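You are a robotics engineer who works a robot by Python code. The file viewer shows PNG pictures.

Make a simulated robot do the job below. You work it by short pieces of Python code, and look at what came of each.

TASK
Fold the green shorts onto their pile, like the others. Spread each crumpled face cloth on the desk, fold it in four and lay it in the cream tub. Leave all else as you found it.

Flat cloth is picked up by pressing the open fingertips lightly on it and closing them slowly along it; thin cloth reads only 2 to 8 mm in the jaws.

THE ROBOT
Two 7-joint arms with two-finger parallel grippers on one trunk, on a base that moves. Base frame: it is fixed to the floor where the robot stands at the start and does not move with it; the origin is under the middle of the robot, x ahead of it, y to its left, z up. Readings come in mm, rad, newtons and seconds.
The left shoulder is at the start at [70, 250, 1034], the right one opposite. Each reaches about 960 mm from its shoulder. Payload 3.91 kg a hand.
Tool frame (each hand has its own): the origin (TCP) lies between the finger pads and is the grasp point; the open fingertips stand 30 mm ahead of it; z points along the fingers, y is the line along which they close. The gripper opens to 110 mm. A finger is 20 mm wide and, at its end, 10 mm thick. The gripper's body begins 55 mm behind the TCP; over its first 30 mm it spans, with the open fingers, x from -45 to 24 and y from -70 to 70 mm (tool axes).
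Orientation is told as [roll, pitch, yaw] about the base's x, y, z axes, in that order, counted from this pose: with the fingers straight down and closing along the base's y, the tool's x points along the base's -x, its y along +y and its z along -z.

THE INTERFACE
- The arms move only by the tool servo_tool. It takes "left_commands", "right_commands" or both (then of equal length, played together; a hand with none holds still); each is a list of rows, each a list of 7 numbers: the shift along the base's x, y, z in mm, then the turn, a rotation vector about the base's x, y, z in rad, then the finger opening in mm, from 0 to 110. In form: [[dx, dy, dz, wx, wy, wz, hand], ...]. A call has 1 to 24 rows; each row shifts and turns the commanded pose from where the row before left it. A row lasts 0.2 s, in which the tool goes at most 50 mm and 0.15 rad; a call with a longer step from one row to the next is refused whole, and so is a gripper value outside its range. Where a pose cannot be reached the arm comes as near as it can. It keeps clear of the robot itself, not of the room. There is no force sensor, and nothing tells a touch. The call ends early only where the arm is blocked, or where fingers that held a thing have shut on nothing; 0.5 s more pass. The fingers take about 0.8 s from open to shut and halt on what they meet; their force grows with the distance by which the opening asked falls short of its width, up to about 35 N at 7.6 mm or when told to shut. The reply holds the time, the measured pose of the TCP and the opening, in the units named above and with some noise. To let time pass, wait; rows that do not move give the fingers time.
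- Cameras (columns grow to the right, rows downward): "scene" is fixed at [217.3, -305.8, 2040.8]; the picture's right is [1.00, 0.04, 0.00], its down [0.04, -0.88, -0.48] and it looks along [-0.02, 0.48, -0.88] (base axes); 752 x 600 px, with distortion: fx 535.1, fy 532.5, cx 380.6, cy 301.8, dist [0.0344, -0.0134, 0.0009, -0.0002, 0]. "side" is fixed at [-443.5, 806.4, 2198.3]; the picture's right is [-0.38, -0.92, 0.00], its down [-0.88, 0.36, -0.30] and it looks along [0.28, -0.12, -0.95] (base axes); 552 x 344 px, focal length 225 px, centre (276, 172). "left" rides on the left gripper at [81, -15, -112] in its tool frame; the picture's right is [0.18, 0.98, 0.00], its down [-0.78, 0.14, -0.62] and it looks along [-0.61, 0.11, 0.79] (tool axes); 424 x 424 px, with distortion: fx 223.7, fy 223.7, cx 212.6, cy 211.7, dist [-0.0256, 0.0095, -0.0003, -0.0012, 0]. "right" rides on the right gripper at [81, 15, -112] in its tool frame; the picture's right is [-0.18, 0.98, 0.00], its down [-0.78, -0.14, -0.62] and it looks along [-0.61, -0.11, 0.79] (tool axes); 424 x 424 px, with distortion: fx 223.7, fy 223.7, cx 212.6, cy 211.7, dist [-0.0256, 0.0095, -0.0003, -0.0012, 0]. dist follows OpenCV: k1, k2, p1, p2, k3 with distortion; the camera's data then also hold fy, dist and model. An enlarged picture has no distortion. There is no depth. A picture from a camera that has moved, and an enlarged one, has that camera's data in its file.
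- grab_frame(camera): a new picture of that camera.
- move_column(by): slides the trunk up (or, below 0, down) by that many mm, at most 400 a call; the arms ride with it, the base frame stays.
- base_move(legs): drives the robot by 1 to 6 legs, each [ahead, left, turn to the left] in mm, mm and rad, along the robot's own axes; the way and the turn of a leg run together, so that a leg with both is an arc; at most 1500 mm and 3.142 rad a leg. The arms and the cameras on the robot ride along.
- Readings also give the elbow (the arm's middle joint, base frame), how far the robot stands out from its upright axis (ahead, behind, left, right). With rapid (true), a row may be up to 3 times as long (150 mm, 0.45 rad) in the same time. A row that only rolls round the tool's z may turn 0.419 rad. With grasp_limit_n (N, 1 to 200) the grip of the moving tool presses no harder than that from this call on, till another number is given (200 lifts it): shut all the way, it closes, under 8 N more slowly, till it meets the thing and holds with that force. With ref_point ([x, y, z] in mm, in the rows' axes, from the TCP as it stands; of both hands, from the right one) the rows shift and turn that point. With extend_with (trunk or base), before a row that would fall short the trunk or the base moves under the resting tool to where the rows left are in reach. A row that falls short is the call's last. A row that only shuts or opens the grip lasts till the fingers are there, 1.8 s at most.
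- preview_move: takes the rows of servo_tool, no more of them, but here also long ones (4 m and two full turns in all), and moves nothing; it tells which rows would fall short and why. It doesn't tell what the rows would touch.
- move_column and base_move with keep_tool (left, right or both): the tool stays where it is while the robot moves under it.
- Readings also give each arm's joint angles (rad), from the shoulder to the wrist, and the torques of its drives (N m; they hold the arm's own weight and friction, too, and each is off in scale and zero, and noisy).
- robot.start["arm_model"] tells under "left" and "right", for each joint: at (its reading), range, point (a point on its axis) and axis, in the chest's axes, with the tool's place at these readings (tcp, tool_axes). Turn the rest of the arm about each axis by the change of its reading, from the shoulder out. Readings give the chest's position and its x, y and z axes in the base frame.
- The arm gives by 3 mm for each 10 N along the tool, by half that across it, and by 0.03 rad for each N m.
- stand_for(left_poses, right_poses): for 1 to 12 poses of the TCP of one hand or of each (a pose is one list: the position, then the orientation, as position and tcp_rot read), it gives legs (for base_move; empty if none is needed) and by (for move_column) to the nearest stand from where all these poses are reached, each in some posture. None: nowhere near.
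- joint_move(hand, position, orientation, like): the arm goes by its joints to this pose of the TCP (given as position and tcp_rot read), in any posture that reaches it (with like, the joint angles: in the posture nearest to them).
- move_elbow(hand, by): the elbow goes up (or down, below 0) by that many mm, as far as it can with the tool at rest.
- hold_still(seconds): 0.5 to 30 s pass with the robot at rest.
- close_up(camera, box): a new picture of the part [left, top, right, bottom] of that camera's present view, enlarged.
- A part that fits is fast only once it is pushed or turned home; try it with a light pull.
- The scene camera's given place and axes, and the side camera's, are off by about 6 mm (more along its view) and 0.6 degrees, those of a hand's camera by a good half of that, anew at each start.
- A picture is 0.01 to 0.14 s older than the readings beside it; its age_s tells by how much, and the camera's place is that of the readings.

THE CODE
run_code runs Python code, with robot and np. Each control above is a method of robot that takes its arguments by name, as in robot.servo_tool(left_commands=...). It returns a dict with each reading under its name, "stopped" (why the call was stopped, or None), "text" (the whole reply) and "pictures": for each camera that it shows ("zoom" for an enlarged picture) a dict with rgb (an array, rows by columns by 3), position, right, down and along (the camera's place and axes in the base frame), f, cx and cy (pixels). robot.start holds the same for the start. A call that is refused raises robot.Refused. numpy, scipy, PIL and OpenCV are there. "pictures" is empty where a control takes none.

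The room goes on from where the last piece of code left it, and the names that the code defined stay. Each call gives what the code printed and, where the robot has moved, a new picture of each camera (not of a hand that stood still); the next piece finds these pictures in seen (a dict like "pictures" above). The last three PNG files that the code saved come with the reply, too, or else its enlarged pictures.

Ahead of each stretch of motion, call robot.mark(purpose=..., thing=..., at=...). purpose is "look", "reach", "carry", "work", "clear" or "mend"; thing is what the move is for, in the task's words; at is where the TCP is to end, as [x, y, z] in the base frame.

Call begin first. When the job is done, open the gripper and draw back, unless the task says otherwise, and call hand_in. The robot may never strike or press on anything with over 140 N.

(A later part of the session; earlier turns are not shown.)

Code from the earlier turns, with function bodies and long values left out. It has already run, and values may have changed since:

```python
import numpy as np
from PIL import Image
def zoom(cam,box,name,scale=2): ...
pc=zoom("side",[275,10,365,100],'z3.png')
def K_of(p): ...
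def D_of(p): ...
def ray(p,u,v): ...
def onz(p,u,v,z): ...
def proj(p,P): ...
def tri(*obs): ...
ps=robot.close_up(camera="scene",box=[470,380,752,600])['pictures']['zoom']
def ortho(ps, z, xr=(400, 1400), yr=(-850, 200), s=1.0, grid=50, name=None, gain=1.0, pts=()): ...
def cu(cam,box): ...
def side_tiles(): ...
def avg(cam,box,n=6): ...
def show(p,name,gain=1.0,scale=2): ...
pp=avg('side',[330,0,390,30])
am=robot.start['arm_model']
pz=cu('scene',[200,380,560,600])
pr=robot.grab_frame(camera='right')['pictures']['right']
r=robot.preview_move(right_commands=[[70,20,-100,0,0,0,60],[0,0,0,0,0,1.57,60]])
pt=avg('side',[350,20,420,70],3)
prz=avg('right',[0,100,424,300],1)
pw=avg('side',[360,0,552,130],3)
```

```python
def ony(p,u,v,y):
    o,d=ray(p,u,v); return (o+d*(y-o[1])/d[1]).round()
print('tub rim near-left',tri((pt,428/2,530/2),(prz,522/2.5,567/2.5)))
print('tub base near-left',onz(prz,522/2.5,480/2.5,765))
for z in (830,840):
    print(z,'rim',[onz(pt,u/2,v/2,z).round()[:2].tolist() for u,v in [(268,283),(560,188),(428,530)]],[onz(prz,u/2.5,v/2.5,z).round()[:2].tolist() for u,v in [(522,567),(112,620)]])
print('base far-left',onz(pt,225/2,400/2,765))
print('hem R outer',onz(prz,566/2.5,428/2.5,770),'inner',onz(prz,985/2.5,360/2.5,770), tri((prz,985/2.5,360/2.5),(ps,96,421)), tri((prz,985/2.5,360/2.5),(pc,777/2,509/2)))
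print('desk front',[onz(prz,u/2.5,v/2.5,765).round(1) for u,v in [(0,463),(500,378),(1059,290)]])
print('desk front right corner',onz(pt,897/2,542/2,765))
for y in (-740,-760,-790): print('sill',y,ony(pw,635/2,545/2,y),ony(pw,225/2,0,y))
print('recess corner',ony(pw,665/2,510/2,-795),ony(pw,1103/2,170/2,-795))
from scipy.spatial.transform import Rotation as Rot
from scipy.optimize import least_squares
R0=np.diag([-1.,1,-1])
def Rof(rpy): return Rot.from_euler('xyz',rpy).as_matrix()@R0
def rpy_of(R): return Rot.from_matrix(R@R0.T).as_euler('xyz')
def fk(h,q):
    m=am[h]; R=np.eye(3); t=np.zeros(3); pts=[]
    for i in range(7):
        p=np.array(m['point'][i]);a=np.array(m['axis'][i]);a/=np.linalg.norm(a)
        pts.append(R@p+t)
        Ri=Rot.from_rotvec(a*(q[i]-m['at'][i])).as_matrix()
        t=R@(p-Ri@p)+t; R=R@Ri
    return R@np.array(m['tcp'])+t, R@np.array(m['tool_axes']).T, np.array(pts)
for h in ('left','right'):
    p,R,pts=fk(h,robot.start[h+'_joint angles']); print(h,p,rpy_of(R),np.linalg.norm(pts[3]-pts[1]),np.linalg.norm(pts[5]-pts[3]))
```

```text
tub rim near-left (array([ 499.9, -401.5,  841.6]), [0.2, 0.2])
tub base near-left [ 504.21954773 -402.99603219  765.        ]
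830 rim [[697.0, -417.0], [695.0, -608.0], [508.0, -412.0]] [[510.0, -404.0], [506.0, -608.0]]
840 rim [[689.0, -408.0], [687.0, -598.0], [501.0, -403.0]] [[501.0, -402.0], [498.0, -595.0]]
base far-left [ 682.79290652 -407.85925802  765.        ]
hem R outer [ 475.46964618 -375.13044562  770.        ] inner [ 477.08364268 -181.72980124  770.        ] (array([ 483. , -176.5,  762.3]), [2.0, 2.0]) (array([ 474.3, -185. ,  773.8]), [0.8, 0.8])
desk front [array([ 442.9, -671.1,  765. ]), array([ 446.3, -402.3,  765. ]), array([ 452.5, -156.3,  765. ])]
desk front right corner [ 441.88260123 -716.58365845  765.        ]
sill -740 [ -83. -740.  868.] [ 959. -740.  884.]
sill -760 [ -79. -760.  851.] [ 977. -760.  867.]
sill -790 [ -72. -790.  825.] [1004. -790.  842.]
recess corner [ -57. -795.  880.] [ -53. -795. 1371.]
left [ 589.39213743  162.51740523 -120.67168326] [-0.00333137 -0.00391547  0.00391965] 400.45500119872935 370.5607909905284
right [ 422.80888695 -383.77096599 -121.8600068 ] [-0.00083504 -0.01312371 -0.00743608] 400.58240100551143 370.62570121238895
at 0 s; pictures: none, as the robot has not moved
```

```python
S=robot.start['pictures']
print('dresser corner',tri((S['scene'],636,333),(pc,192/2,372/2)))
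print('lamp head',tri((S['scene'],194,100),(S['side'],282,198)))
print('lamp base',tri((S['scene'],248,267),(S['side'],307,188)))
print('table corner',tri((S['scene'],408,312),(S['side'],296,125)))
print('frame',onz(pw,705/2,478/2,878),onz(pw,665/2,510/2,878),onz(pw,640/2,543/2,878))
print(robot.stand_for(left_poses=[[790,-275,795,0,0,0],[790,-20,810,-0.5,0,0]],right_poses=[[492,-350,795,0,0,0],[492,60,810,-0.5,0,0]]))
show(avg('left',[0,0,424,424],1),'z1.png',1.3,2)
show(avg('scene',[520,330,620,410],2),'z2.png',1.3,1.4)
```

```text
dresser corner (array([836.1, 305.4, 802.6]), [3.2, 3.2])
lamp head (array([-265.7,  701.9, 1155.6]), [0.5, 0.5])
lamp base (array([-195.4,  486.9,  759.7]), [4.2, 4.2])
table corner (array([258.8, 363. , 758.3]), [4.0, 4.0])
frame [ -36.09936788 -877.22634004  878.        ] [ -56.85361321 -797.51709101  878.        ] [ -85.87296523 -736.33139421  878.        ]
{'stopped': None, 'text': 'legs: [[150.0, 75.0, 0.0], [0.0, 0.0, -0.524]]\nby: 0.0', 'legs': [[150.0, 75.0, 0.0], [0.0, 0.0, -0.524]], 'by': 0.0, 'pictures': {}}
at 0 s; pictures: scene, side, z1.png, z2.png
```

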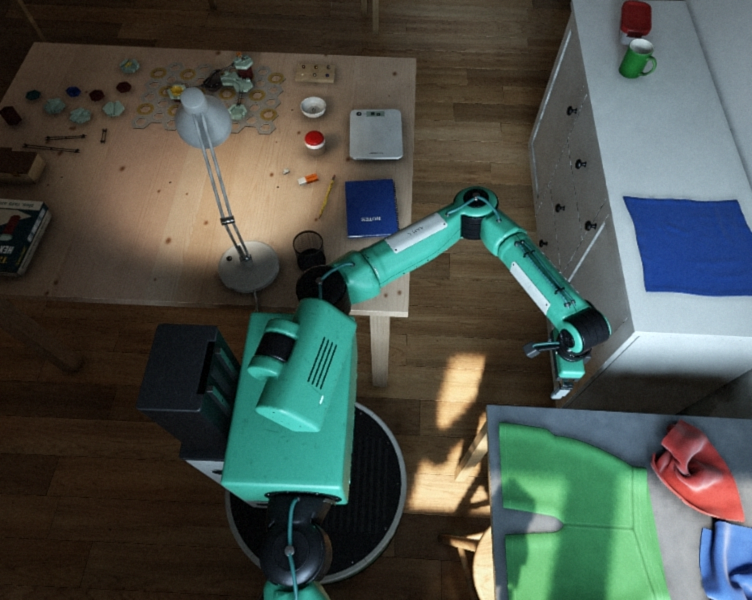

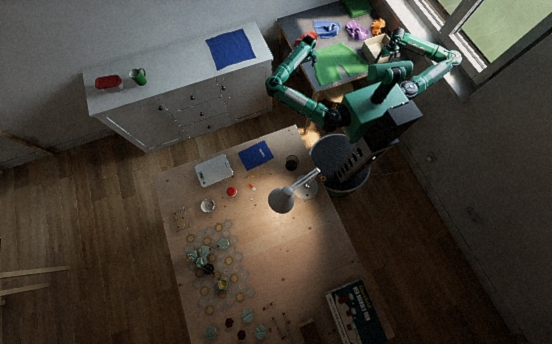

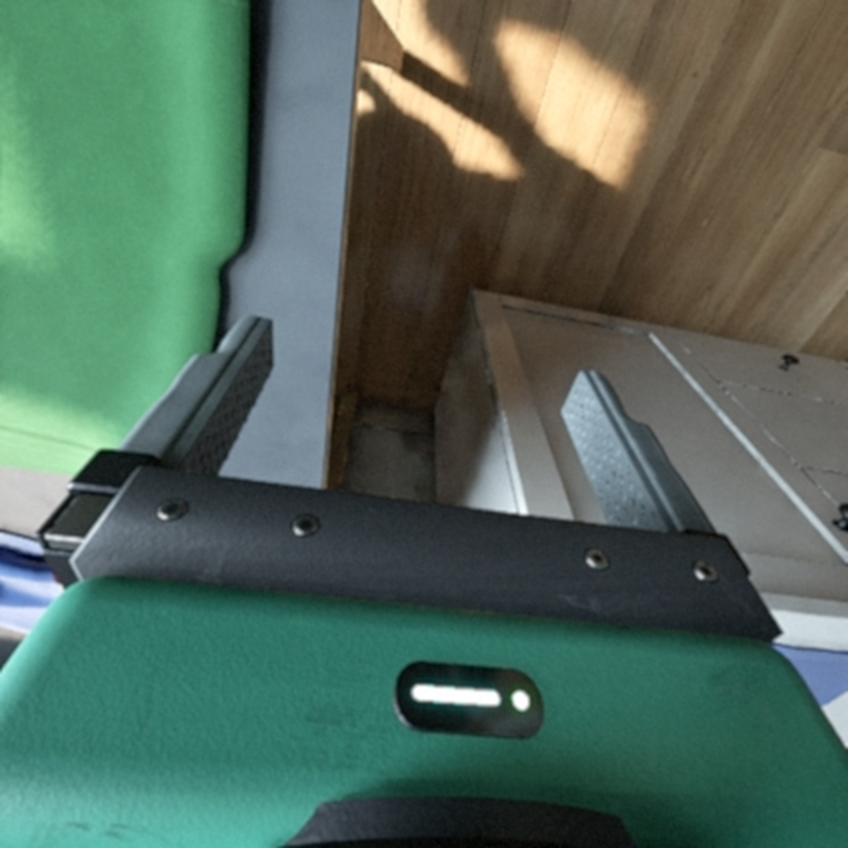

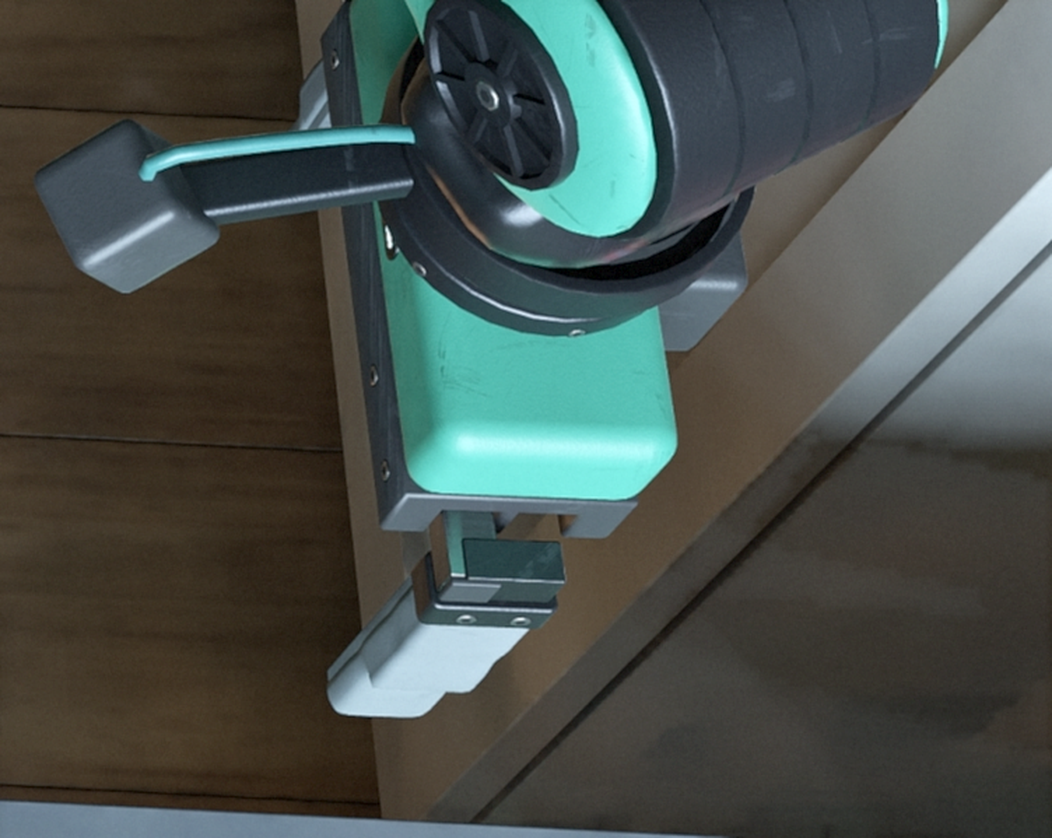

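```python
from scipy.spatial.transform import Slerp
from scipy.interpolate import CubicSpline, PchipInterpolator
H=('left','right')
last=robot.start
cmd={h:dict(p=np.array(last[h+'_position']),R=Rof(last[h+'_tcp_rot']),g=110.) for h in H}
def upd(r):
    global last
    last=r
def sync(hs=H):
    for h in hs:
        cmd[h]['p']=np.array(last[h+'_position']); cmd[h]['R']=Rof(last[h+'_tcp_rot'])
def rep(r=None,hs=H):
    r=r or last
    if r.get('stopped'): print('STOPPED',r['stopped'])
    for h in hs:
        print(h,r[h+'_position'],r[h+'_tcp_rot'],'gap',r[h+'_finger_gap'],'cmd',cmd[h]['p'].round(1),'elb',r[h+'_elbow'],'\n    q',r[h+'_joint angles'],'tq',r[h+'_joint torques'])
    print('base',r['robot x, y, heading'],'chest',r['chest position'],'t',r['time_s'])
robot.mark(purpose="reach",thing="green shorts",at=[790,-280,800])
r=robot.base_move(legs=[[72,-78,-0.25]],keep_tool="right"); upd(r); sync(); rep(); print(r['text'])
```

```text
left [678.5, -76.5, 908.5] [0.0, 0.004, -0.244] gap 110.0 cmd [678.5 -76.5 908.5] elb [567.0, 276.0, 1051.8] 
    q [1.63, 0.648, -1.47, 1.717, 1.639, -1.7, 1.08] tq [27.32, -1.65, 8.58, -0.56, -0.21, 0.05, -0.11]
right [429.4, -384.5, 907.2] [0.002, -0.003, -0.012] gap 110.0 cmd [ 429.4 -384.5  907.2] elb [245.9, -704.1, 1050.9] 
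    q [1.639, 0.908, -1.429, 2.26, -1.421, 1.691, -2.016] tq [18.37, -0.31, 9.19, -0.5, -0.13, 0.1, 0.01]
base [62.0, -86.0, -0.254] chest [65.2, -87.8, 1030.0] t 3.0
time_s: 3.0
left_position: [678.5, -76.5, 908.5]
left_tcp_rot: [0.0, 0.004, -0.244]
left_finger_gap: 110.0
left_joint angles: [1.63, 0.648, -1.47, 1.717, 1.639, -1.7, 1.08]
left_joint torques: [27.32, -1.65, 8.58, -0.56, -0.21, 0.05, -0.11]
left_elbow: [567.0, 276.0, 1051.8]
right_position: [429.4, -384.5, 907.2]
right_tcp_rot: [0.002, -0.003, -0.012]
right_finger_gap: 110.0
right_joint angles: [1.639, 0.908, -1.429, 2.26, -1.421, 1.691, -2.016]
right_joint torques: [18.37, -0.31, 9.19, -0.5, -0.13, 0.1, 0.01]
right_elbow: [245.9, -704.1, 1050.9]
trunk travel left (down, up): [-465.0, 475.0]
robot x, y, heading: [62.0, -86.0, -0.254]
stands out: [650.0, 290.0, 550.0, 620.0]
chest position: [65.2, -87.8, 1030.0]
chest axes: [[0.9691, -0.2466, -0.0039], [0.2466, 0.9691, 0.0004], [0.0037, -0.0014, 1.0]]
at 3 s; pictures: scene, left, side
```

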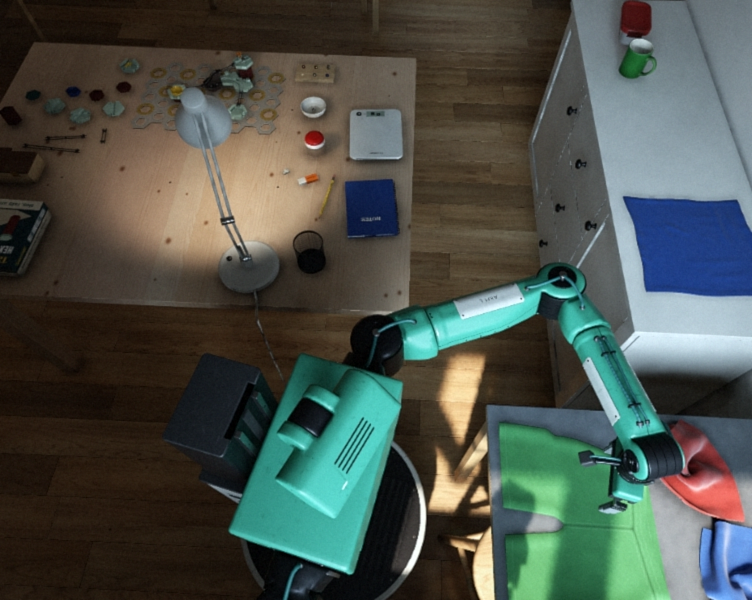

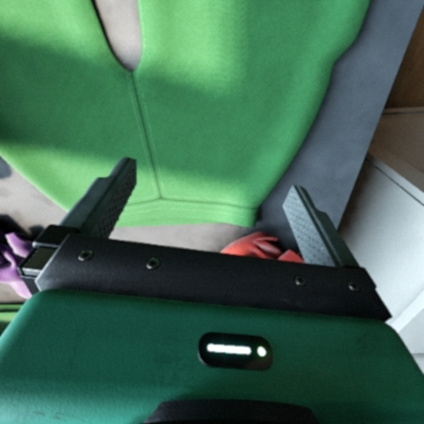

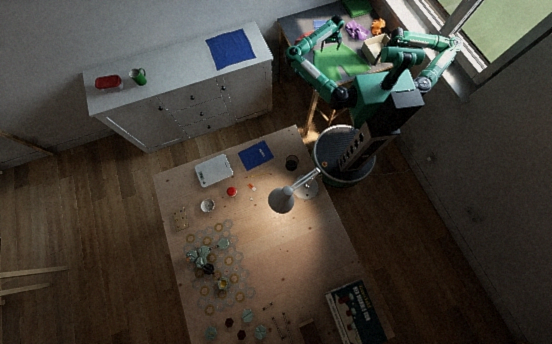

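```python
CAL=[]
pl1=robot.grab_frame(camera='left')['pictures']['left']
pl1z=cu('left',[90,40,290,240]); show(pl1z,'z0.png',1.2,2.4)
def W(p=None,rpy=None,g=None,R=None):
    return dict(p=None if p is None else np.array(p,float),R=(R if R is not None else (None if rpy is None else Rof(rpy))),g=g)
def plan(left=None,right=None,v=40.,w=0.13,gv=25.,smooth=True,ns=None):
    wp={'left':left,'right':right}; hs=[h for h in H if wp[h] is not None]
    n=len(wp[hs[0]]); full={}
    for h in hs:
        assert len(wp[h])==n
        cur=dict(cmd[h]); L=[cur]
        for a in wp[h]:
            cur={k:(cur[k] if (a is None or a[k] is None) else a[k]) for k in('p','R','g')}; L.append(cur)
        full[h]=L
    vs=np.broadcast_to(v,(n,))
    for infl in np.arange(1,3,0.05):
        cnt=[]
        for i in range(n):
            c=1
            for h in hs:
                a,b=full[h][i],full[h][i+1]
                c=max(c,infl*np.linalg.norm(b['p']-a['p'])/vs[i],infl*Rot.from_matrix(b['R']@a['R'].T).magnitude()/w,abs(b['g']-a['g'])/gv)
            cnt.append(int(np.ceil(c-1e-6)))
        if ns is not None: cnt=[max(a,b) for a,b in zip(cnt,ns)]
        T=np.r_[0,np.cumsum(cnt)]; t=np.arange(T[-1]+1); rows={}; ok=True
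        for h in hs:
            Pw=np.array([a['p'] for a in full[h]])
            P=PchipInterpolator(T,Pw)(t) if (smooth and n>1) else np.stack([np.interp(t,T,Pw[:,k]) for k in range(3)],1)
            Rs=Slerp(T,Rot.from_matrix([a['R'] for a in full[h]]))(t)
            G=np.interp(t,T,[a['g'] for a in full[h]])
            dP=np.diff(P,axis=0); dR=(Rs[1:]*Rs[:-1].inv()).as_rotvec()
            if np.linalg.norm(dP,axis=1).max()>49.5 or np.linalg.norm(dR,axis=1).max()>0.149: ok=False
            rows[h]=np.c_[dP,dR,G[1:]]
        if ok: break
    return rows
def apply_rows(h,rows):
    for r_ in rows:
        cmd[h]['p']=cmd[h]['p']+r_[:3]; cmd[h]['R']=Rot.from_rotvec(r_[3:6]).as_matrix()@cmd[h]['R']; cmd[h]['g']=float(r_[6])
def prev(rows):
    n=len(next(iter(rows.values())))
    k=int(np.ceil(n/24)); a={}
    for h,R_ in rows.items():
        out=[]
        for i in range(0,n,k):
            c=R_[i:i+k]; rr=Rot.identity()
            for x in c: rr=Rot.from_rotvec(x[3:6])*rr
            out.append([*c[:,:3].sum(0),*rr.as_rotvec(),c[-1,6]])
        a[h+'_commands']=np.array(out).tolist()
    return robot.preview_move(**a)['text']
def run(rows,**kw):
    n=len(next(iter(rows.values()))); k=int(np.ceil(n/24)); m=int(np.ceil(n/k))
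    for i in range(0,n,m):
        r=robot.servo_tool(**{h+'_commands':R_[i:i+m].tolist() for h,R_ in rows.items()},**kw); upd(r)
        for h,R_ in rows.items(): apply_rows(h,R_[i:i+m])
        bad=[h for h in rows if np.linalg.norm(np.array(r[h+'_position'])-cmd[h]['p'])>12]
        if r['stopped'] or bad:
            print('!! stopped',r['stopped'],bad); print(r['text']); sync(list(rows)); return False
    return True
def go(left=None,right=None,check=True,kw={},**k):
    rows=plan(left,right,**k)
    if check:
        t=prev(rows)
        if 'would fall short' in t: print('NOT RUN:',t); return False
    return run(rows,**kw)
rows=plan(left=[W([770,-220,960],[0,-0.55,-0.55],80)])
print(len(rows['left']),prev(rows))
```

```text
5 every row is in reach
at 3 s; pictures: scene, side, z0.png
```

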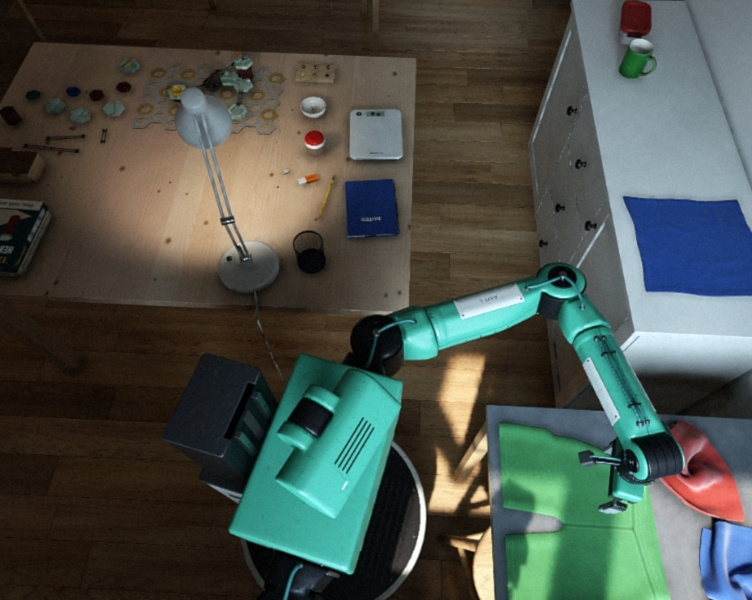

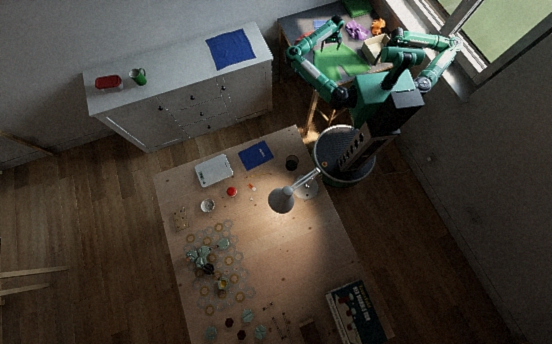

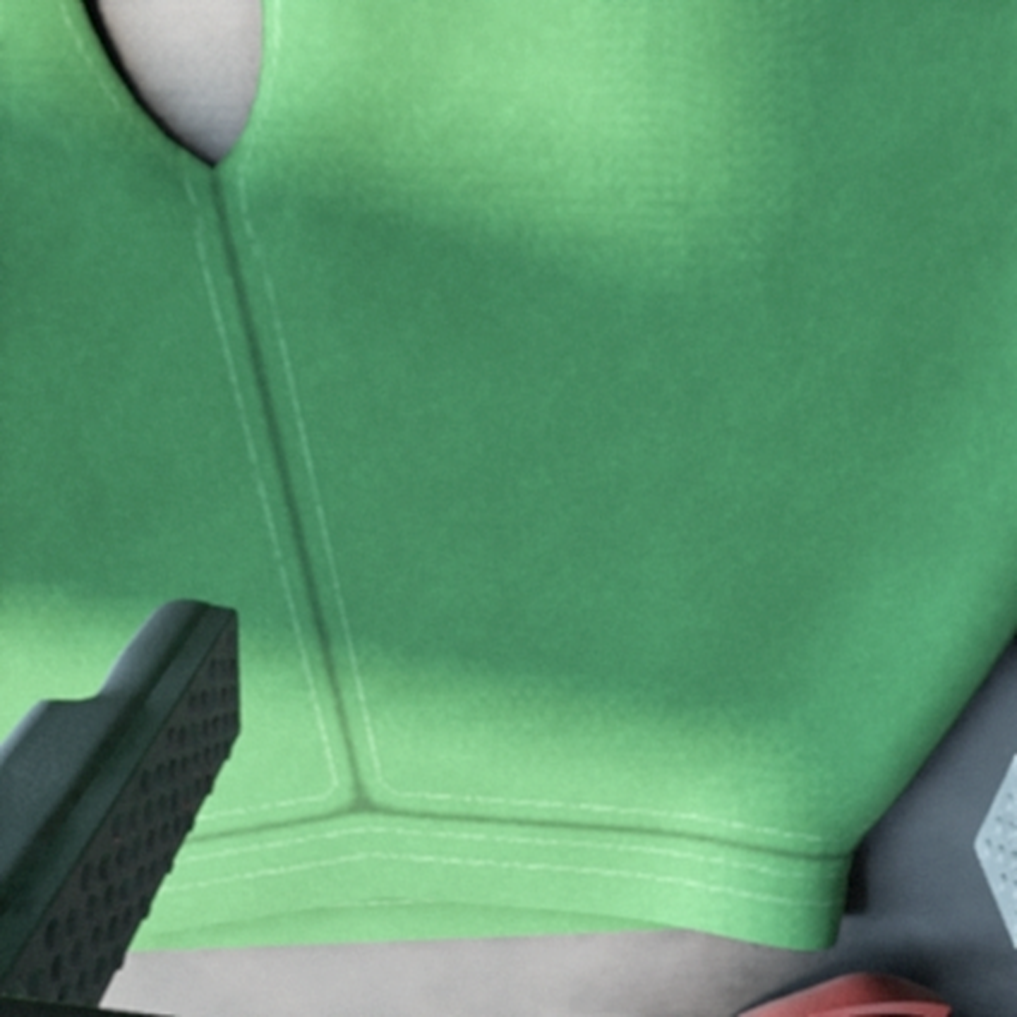

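```python
print(tri((pl1z,213/2.4,166/2.4),(ps,249,396)),tri((pl1z,362/2.4,806/2.4),(ps,437,404)),tri((pl1z,362/2.4,806/2.4),(pc,633/2,317/2)))
robot.mark(purpose="reach",thing="green shorts",at=[790,-280,800])
go(left=[W([770,-220,960],[0,-0.55,-0.55],80)]); rep()
pl2=robot.grab_frame(camera='left')['pictures']['left']
uv=proj(pl2,[[1090,-590,790]])[0]; print(uv)
pl2z=avg('left',[uv[0]-70,uv[1]-70,uv[0]+70,uv[1]+70],4); show(pl2z,'z1.png',1.7,2.4)
show(pl2,'z2.png',1.3,2.4)
ortho([pl2z],795,xr=(950,1300),yr=(-780,-400),s=2.5,name='z3.png',gain=1.8)
```

```text
(array([ 614.8, -153.1,  757.4]), [1.8, 1.8]) (array([ 762.5, -152.8,  768.5]), [0.7, 0.7]) (array([ 738.7, -146. ,  794.7]), [6.8, 6.8])
left [769.0, -219.3, 960.3] [0.002, -0.548, -0.553] gap 80.0 cmd [ 770. -220.  960.] elb [586.0, 188.1, 1069.0] 
    q [1.67, 0.422, -1.466, 1.527, 1.253, -1.339, 0.829] tq [29.67, -0.41, 8.76, 0.43, -0.59, 0.19, -0.01]
right [429.2, -384.7, 907.3] [0.002, -0.003, -0.012] gap 110.0 cmd [ 429.4 -384.5  907.2] elb [245.9, -704.1, 1050.9] 
    q [1.641, 0.908, -1.429, 2.26, -1.419, 1.691, -2.014] tq [18.06, -0.27, 9.13, -0.63, -0.18, 0.01, -0.03]
base [62.0, -86.0, -0.254] chest [65.4, -87.8, 1029.5] t 5.1
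[140.12107109 203.38593331]
at 5 s; pictures: scene, left, side, z1.png, z2.png, z3.png
```

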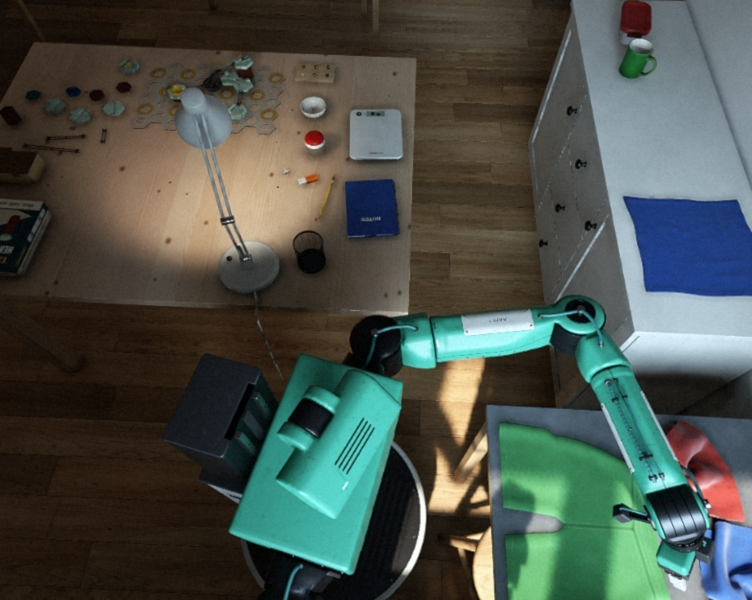

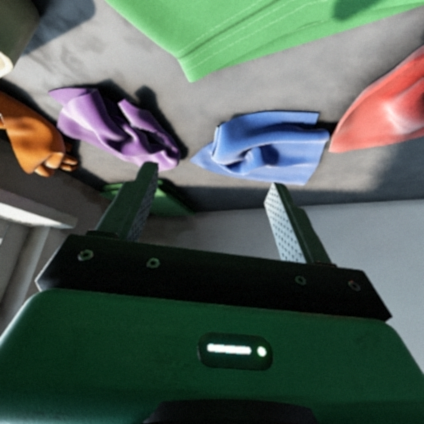

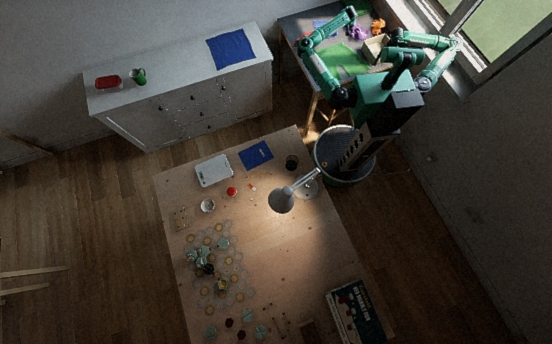

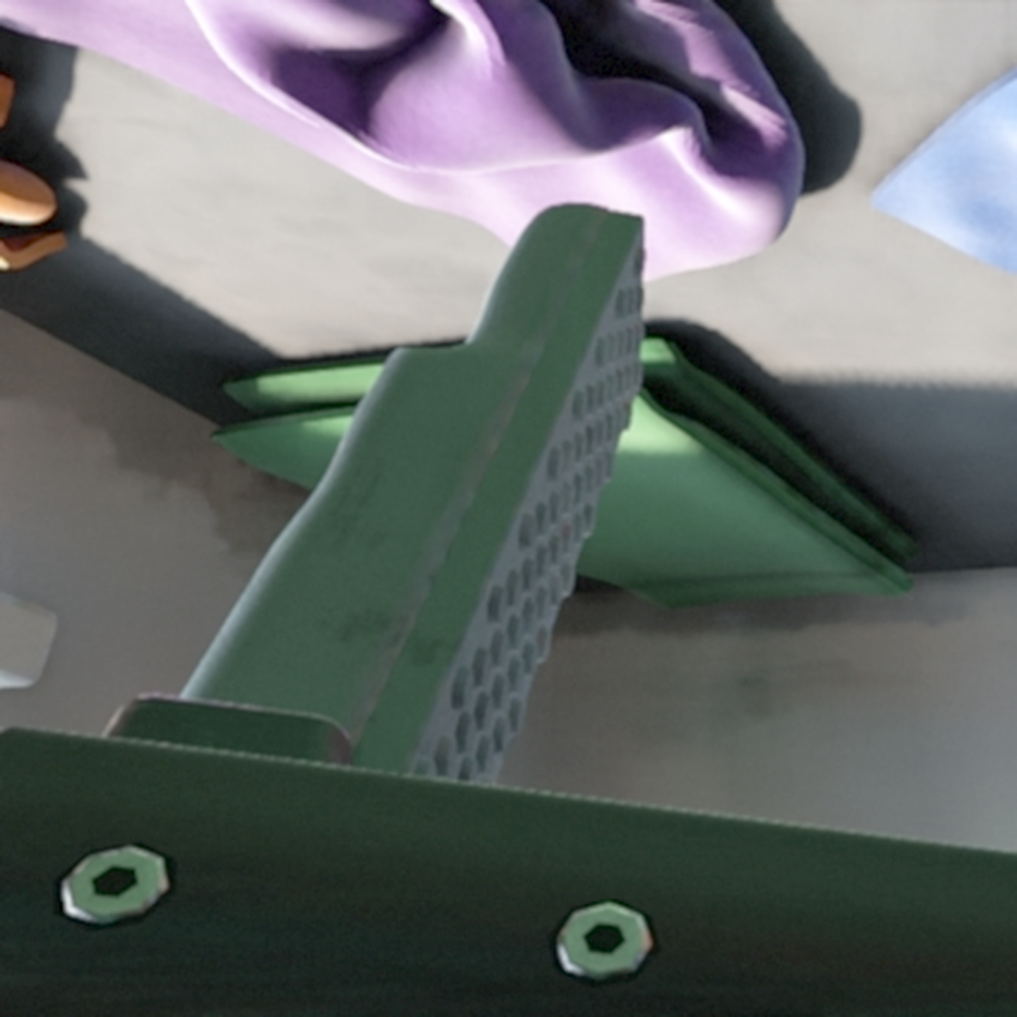

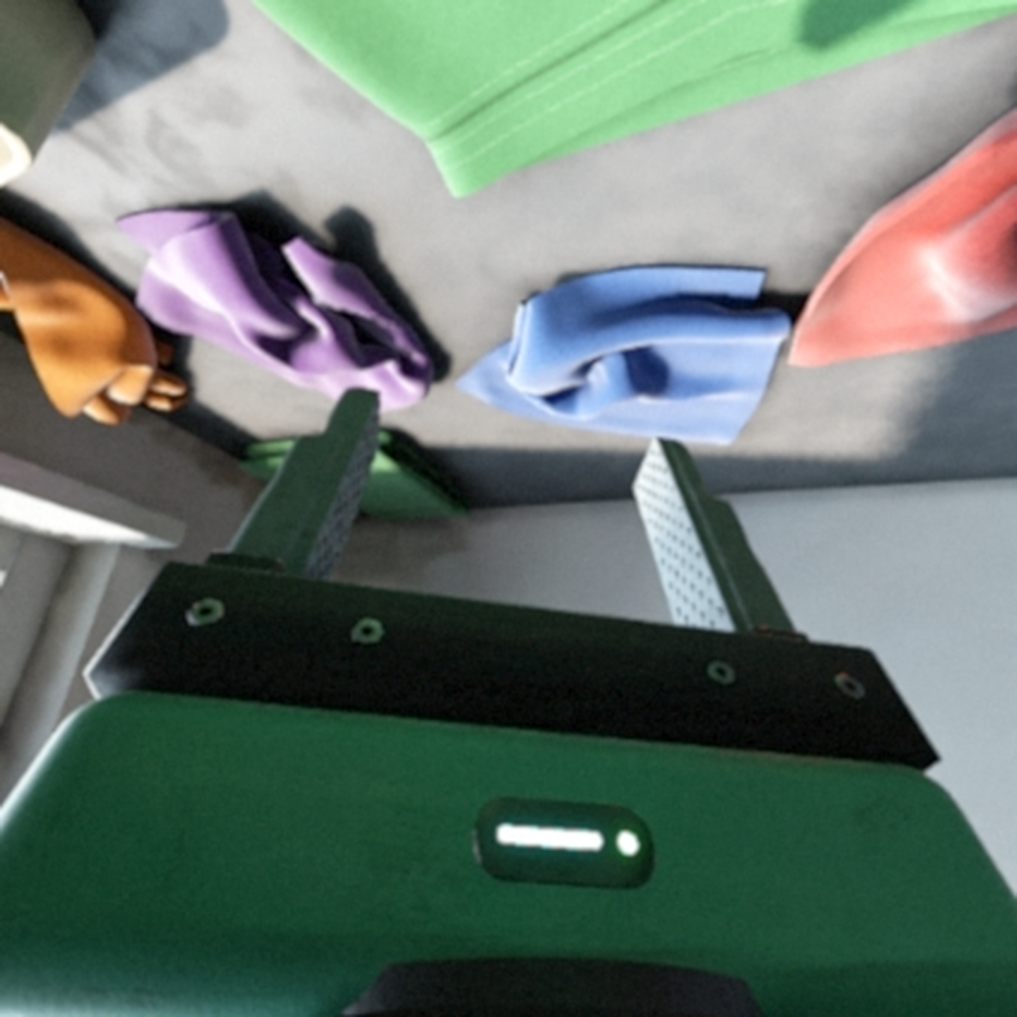

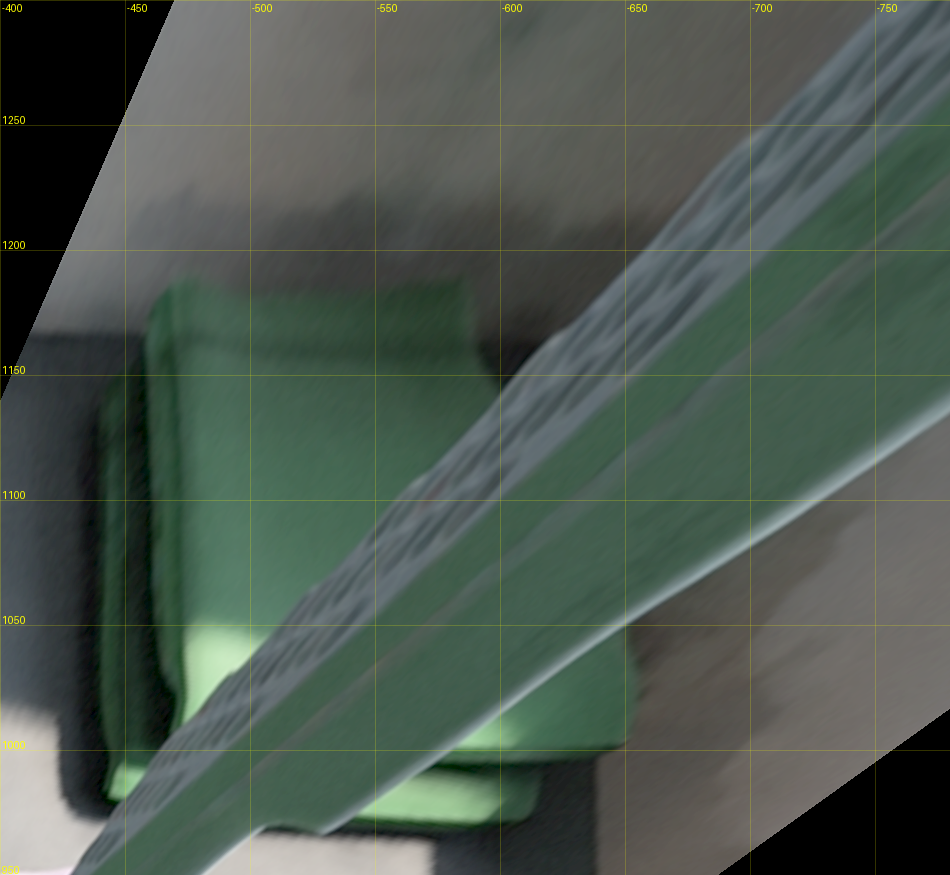

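```python
CAMT={'left':dict(p=[81,-15,-112],r=[0.18,0.98,0],d=[-0.78,0.14,-0.62],a=[-0.61,0.11,0.79]),'right':dict(p=[81,15,-112],r=[-0.18,0.98,0],d=[-0.78,-0.14,-0.62],a=[-0.61,-0.11,0.79])}
def simcam(h,p,R):
    c=CAMT[h]; q=dict(S[h]); q['position']=np.array(p)+R@c['p']; q['right']=R@c['r'];q['down']=R@c['d'];q['along']=R@c['a']; return q
pile=[[1005,-485,790],[1005,-670,790],[1195,-690,780],[1195,-480,790]]
for p_,rpy in [([780,-240,940],[0,-0.5,-0.3]),([785,-250,930],[0,-0.45,-0.2]),([785,-250,950],[0,-0.5,-0.15]),([785,-260,940],[0,-0.5,-0.05])]:
    print(p_,rpy,proj(simcam('left',p_,Rof(rpy)),pile).round().tolist())
pl2b=avg('left',[170,60,350,240],2); show(pl2b,'z1.png',1.0,2.4)
pl2c=avg('left',[0,50,200,250],2); show(pl2c,'z2.png',1.2,2.4)
```

```text
[780, -240, 940] [0, -0.5, -0.3] [[114.0, 185.0], [36.0, 185.0], [86.0, 215.0], [153.0, 220.0]]
[785, -250, 930] [0, -0.45, -0.2] [[98.0, 189.0], [7.0, 185.0], [62.0, 220.0], [135.0, 228.0]]
[785, -250, 950] [0, -0.5, -0.15] [[93.0, 168.0], [-2.0, 161.0], [54.0, 200.0], [130.0, 210.0]]
[785, -260, 940] [0, -0.5, -0.05] [[79.0, 164.0], [-32.0, 150.0], [30.0, 195.0], [114.0, 209.0]]
at 5 s; pictures: z1.png, z2.png
```

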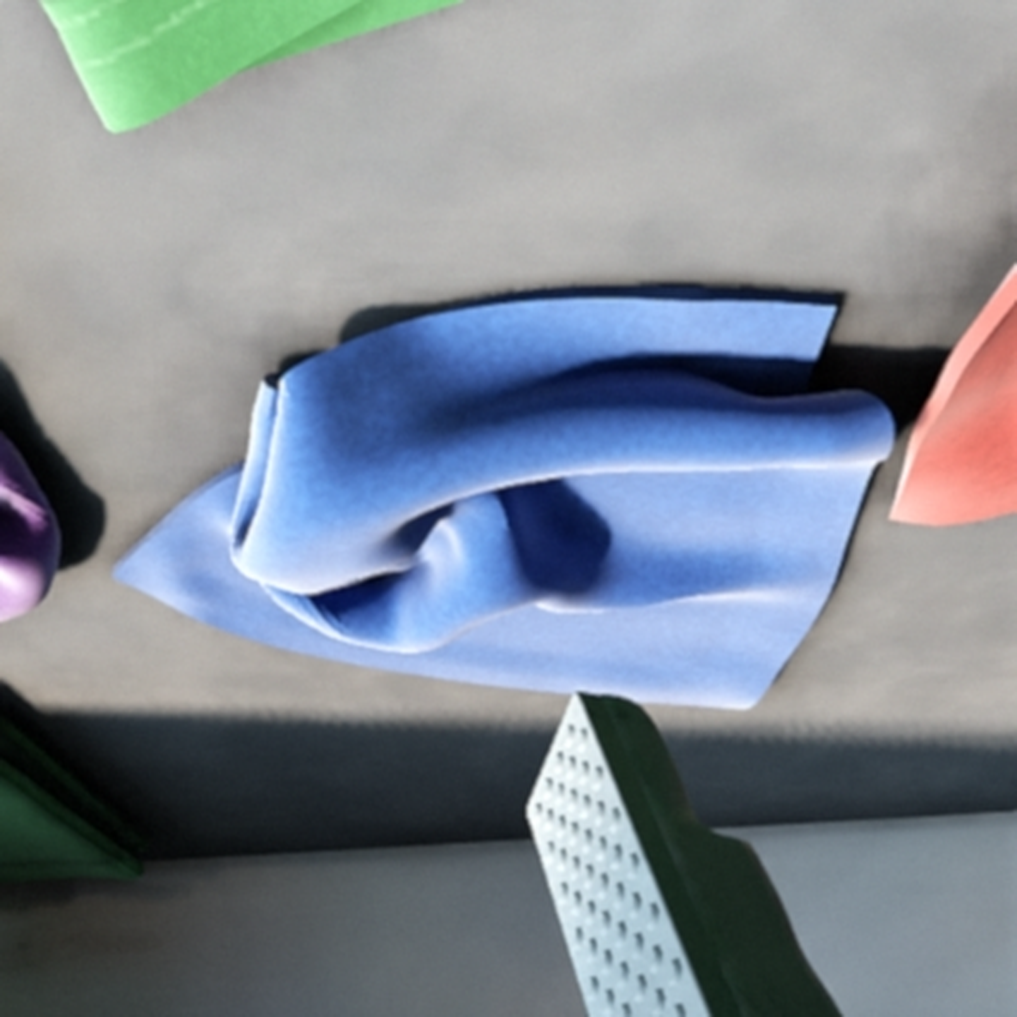

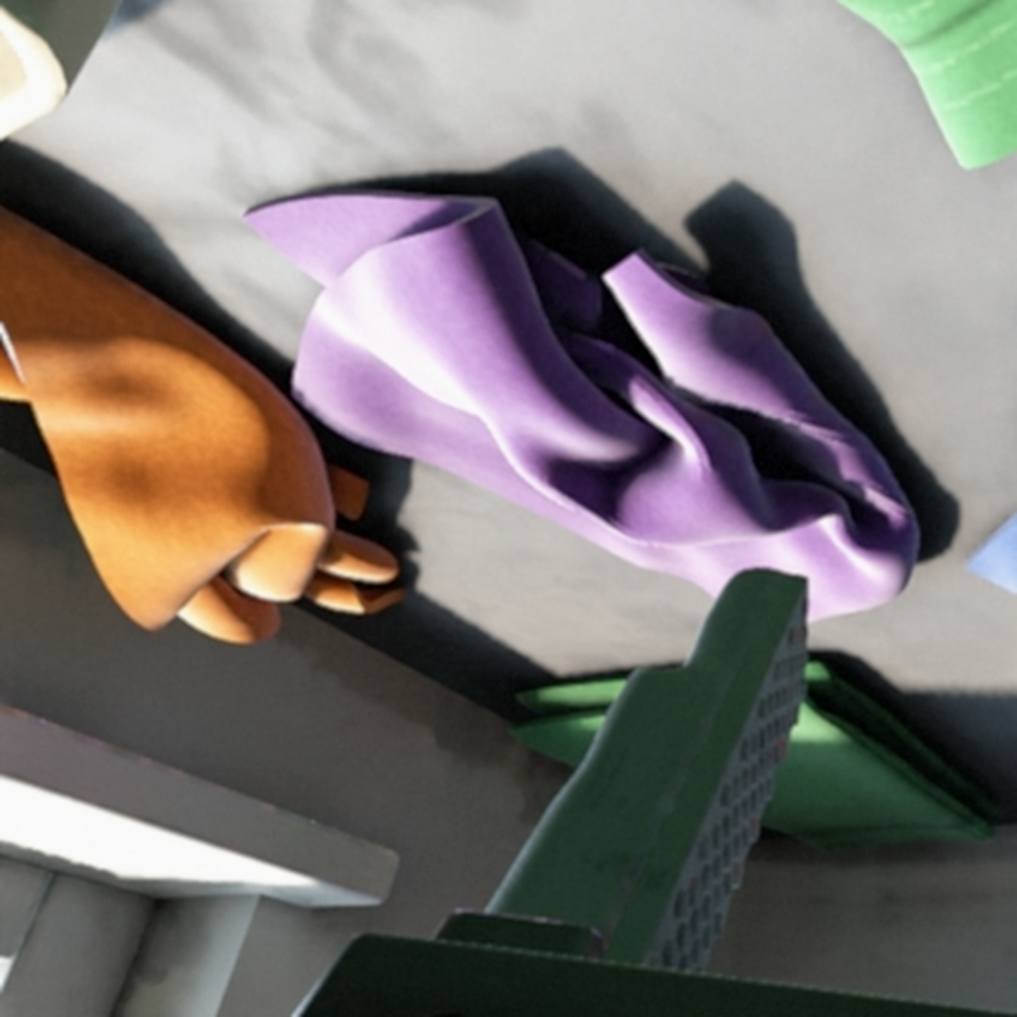

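```python
go(left=[W([785,-250,950],[0,-0.5,-0.17],56)],right=[W([468,-350,865],[0,0,0],56)]); rep()
pl3=robot.grab_frame(camera='left')['pictures']['left']
pl3z=avg('left',[0,120,150,270],5); show(pl3z,'z1.png',1.9,2.4)
ortho([pl3z],790,xr=(950,1300),yr=(-780,-400),s=2.5,name='z2.png',gain=2)
pr2=robot.grab_frame(camera='right')['pictures']['right']
pr2z=avg('right',[110,70,330,290],2); show(pr2z,'z3.png',1.3,2.4)
```

```text
left [784.2, -248.8, 950.2] [-0.002, -0.501, -0.168] gap 56.0 cmd [ 785. -250.  950.] elb [588.8, 121.8, 1074.0] 
    q [1.679, 0.257, -1.497, 1.346, 1.187, -1.492, 1.171] tq [31.85, -1.16, 8.09, 0.13, -0.49, 0.17, -0.05]
right [467.5, -350.3, 865.1] [0.003, 0.002, -0.003] gap 55.8 cmd [ 468. -350.  865.] elb [293.1, -677.1, 1030.1] 
    q [1.566, 0.773, -1.482, 2.166, -1.529, 1.641, -1.991] tq [19.68, -0.75, 9.58, 0.14, -0.24, -0.04, 0.01]
base [62.0, -86.0, -0.254] chest [65.8, -88.1, 1029.5] t 6.2
at 6 s; pictures: scene, right, left, side, z1.png, z2.png, z3.png
```

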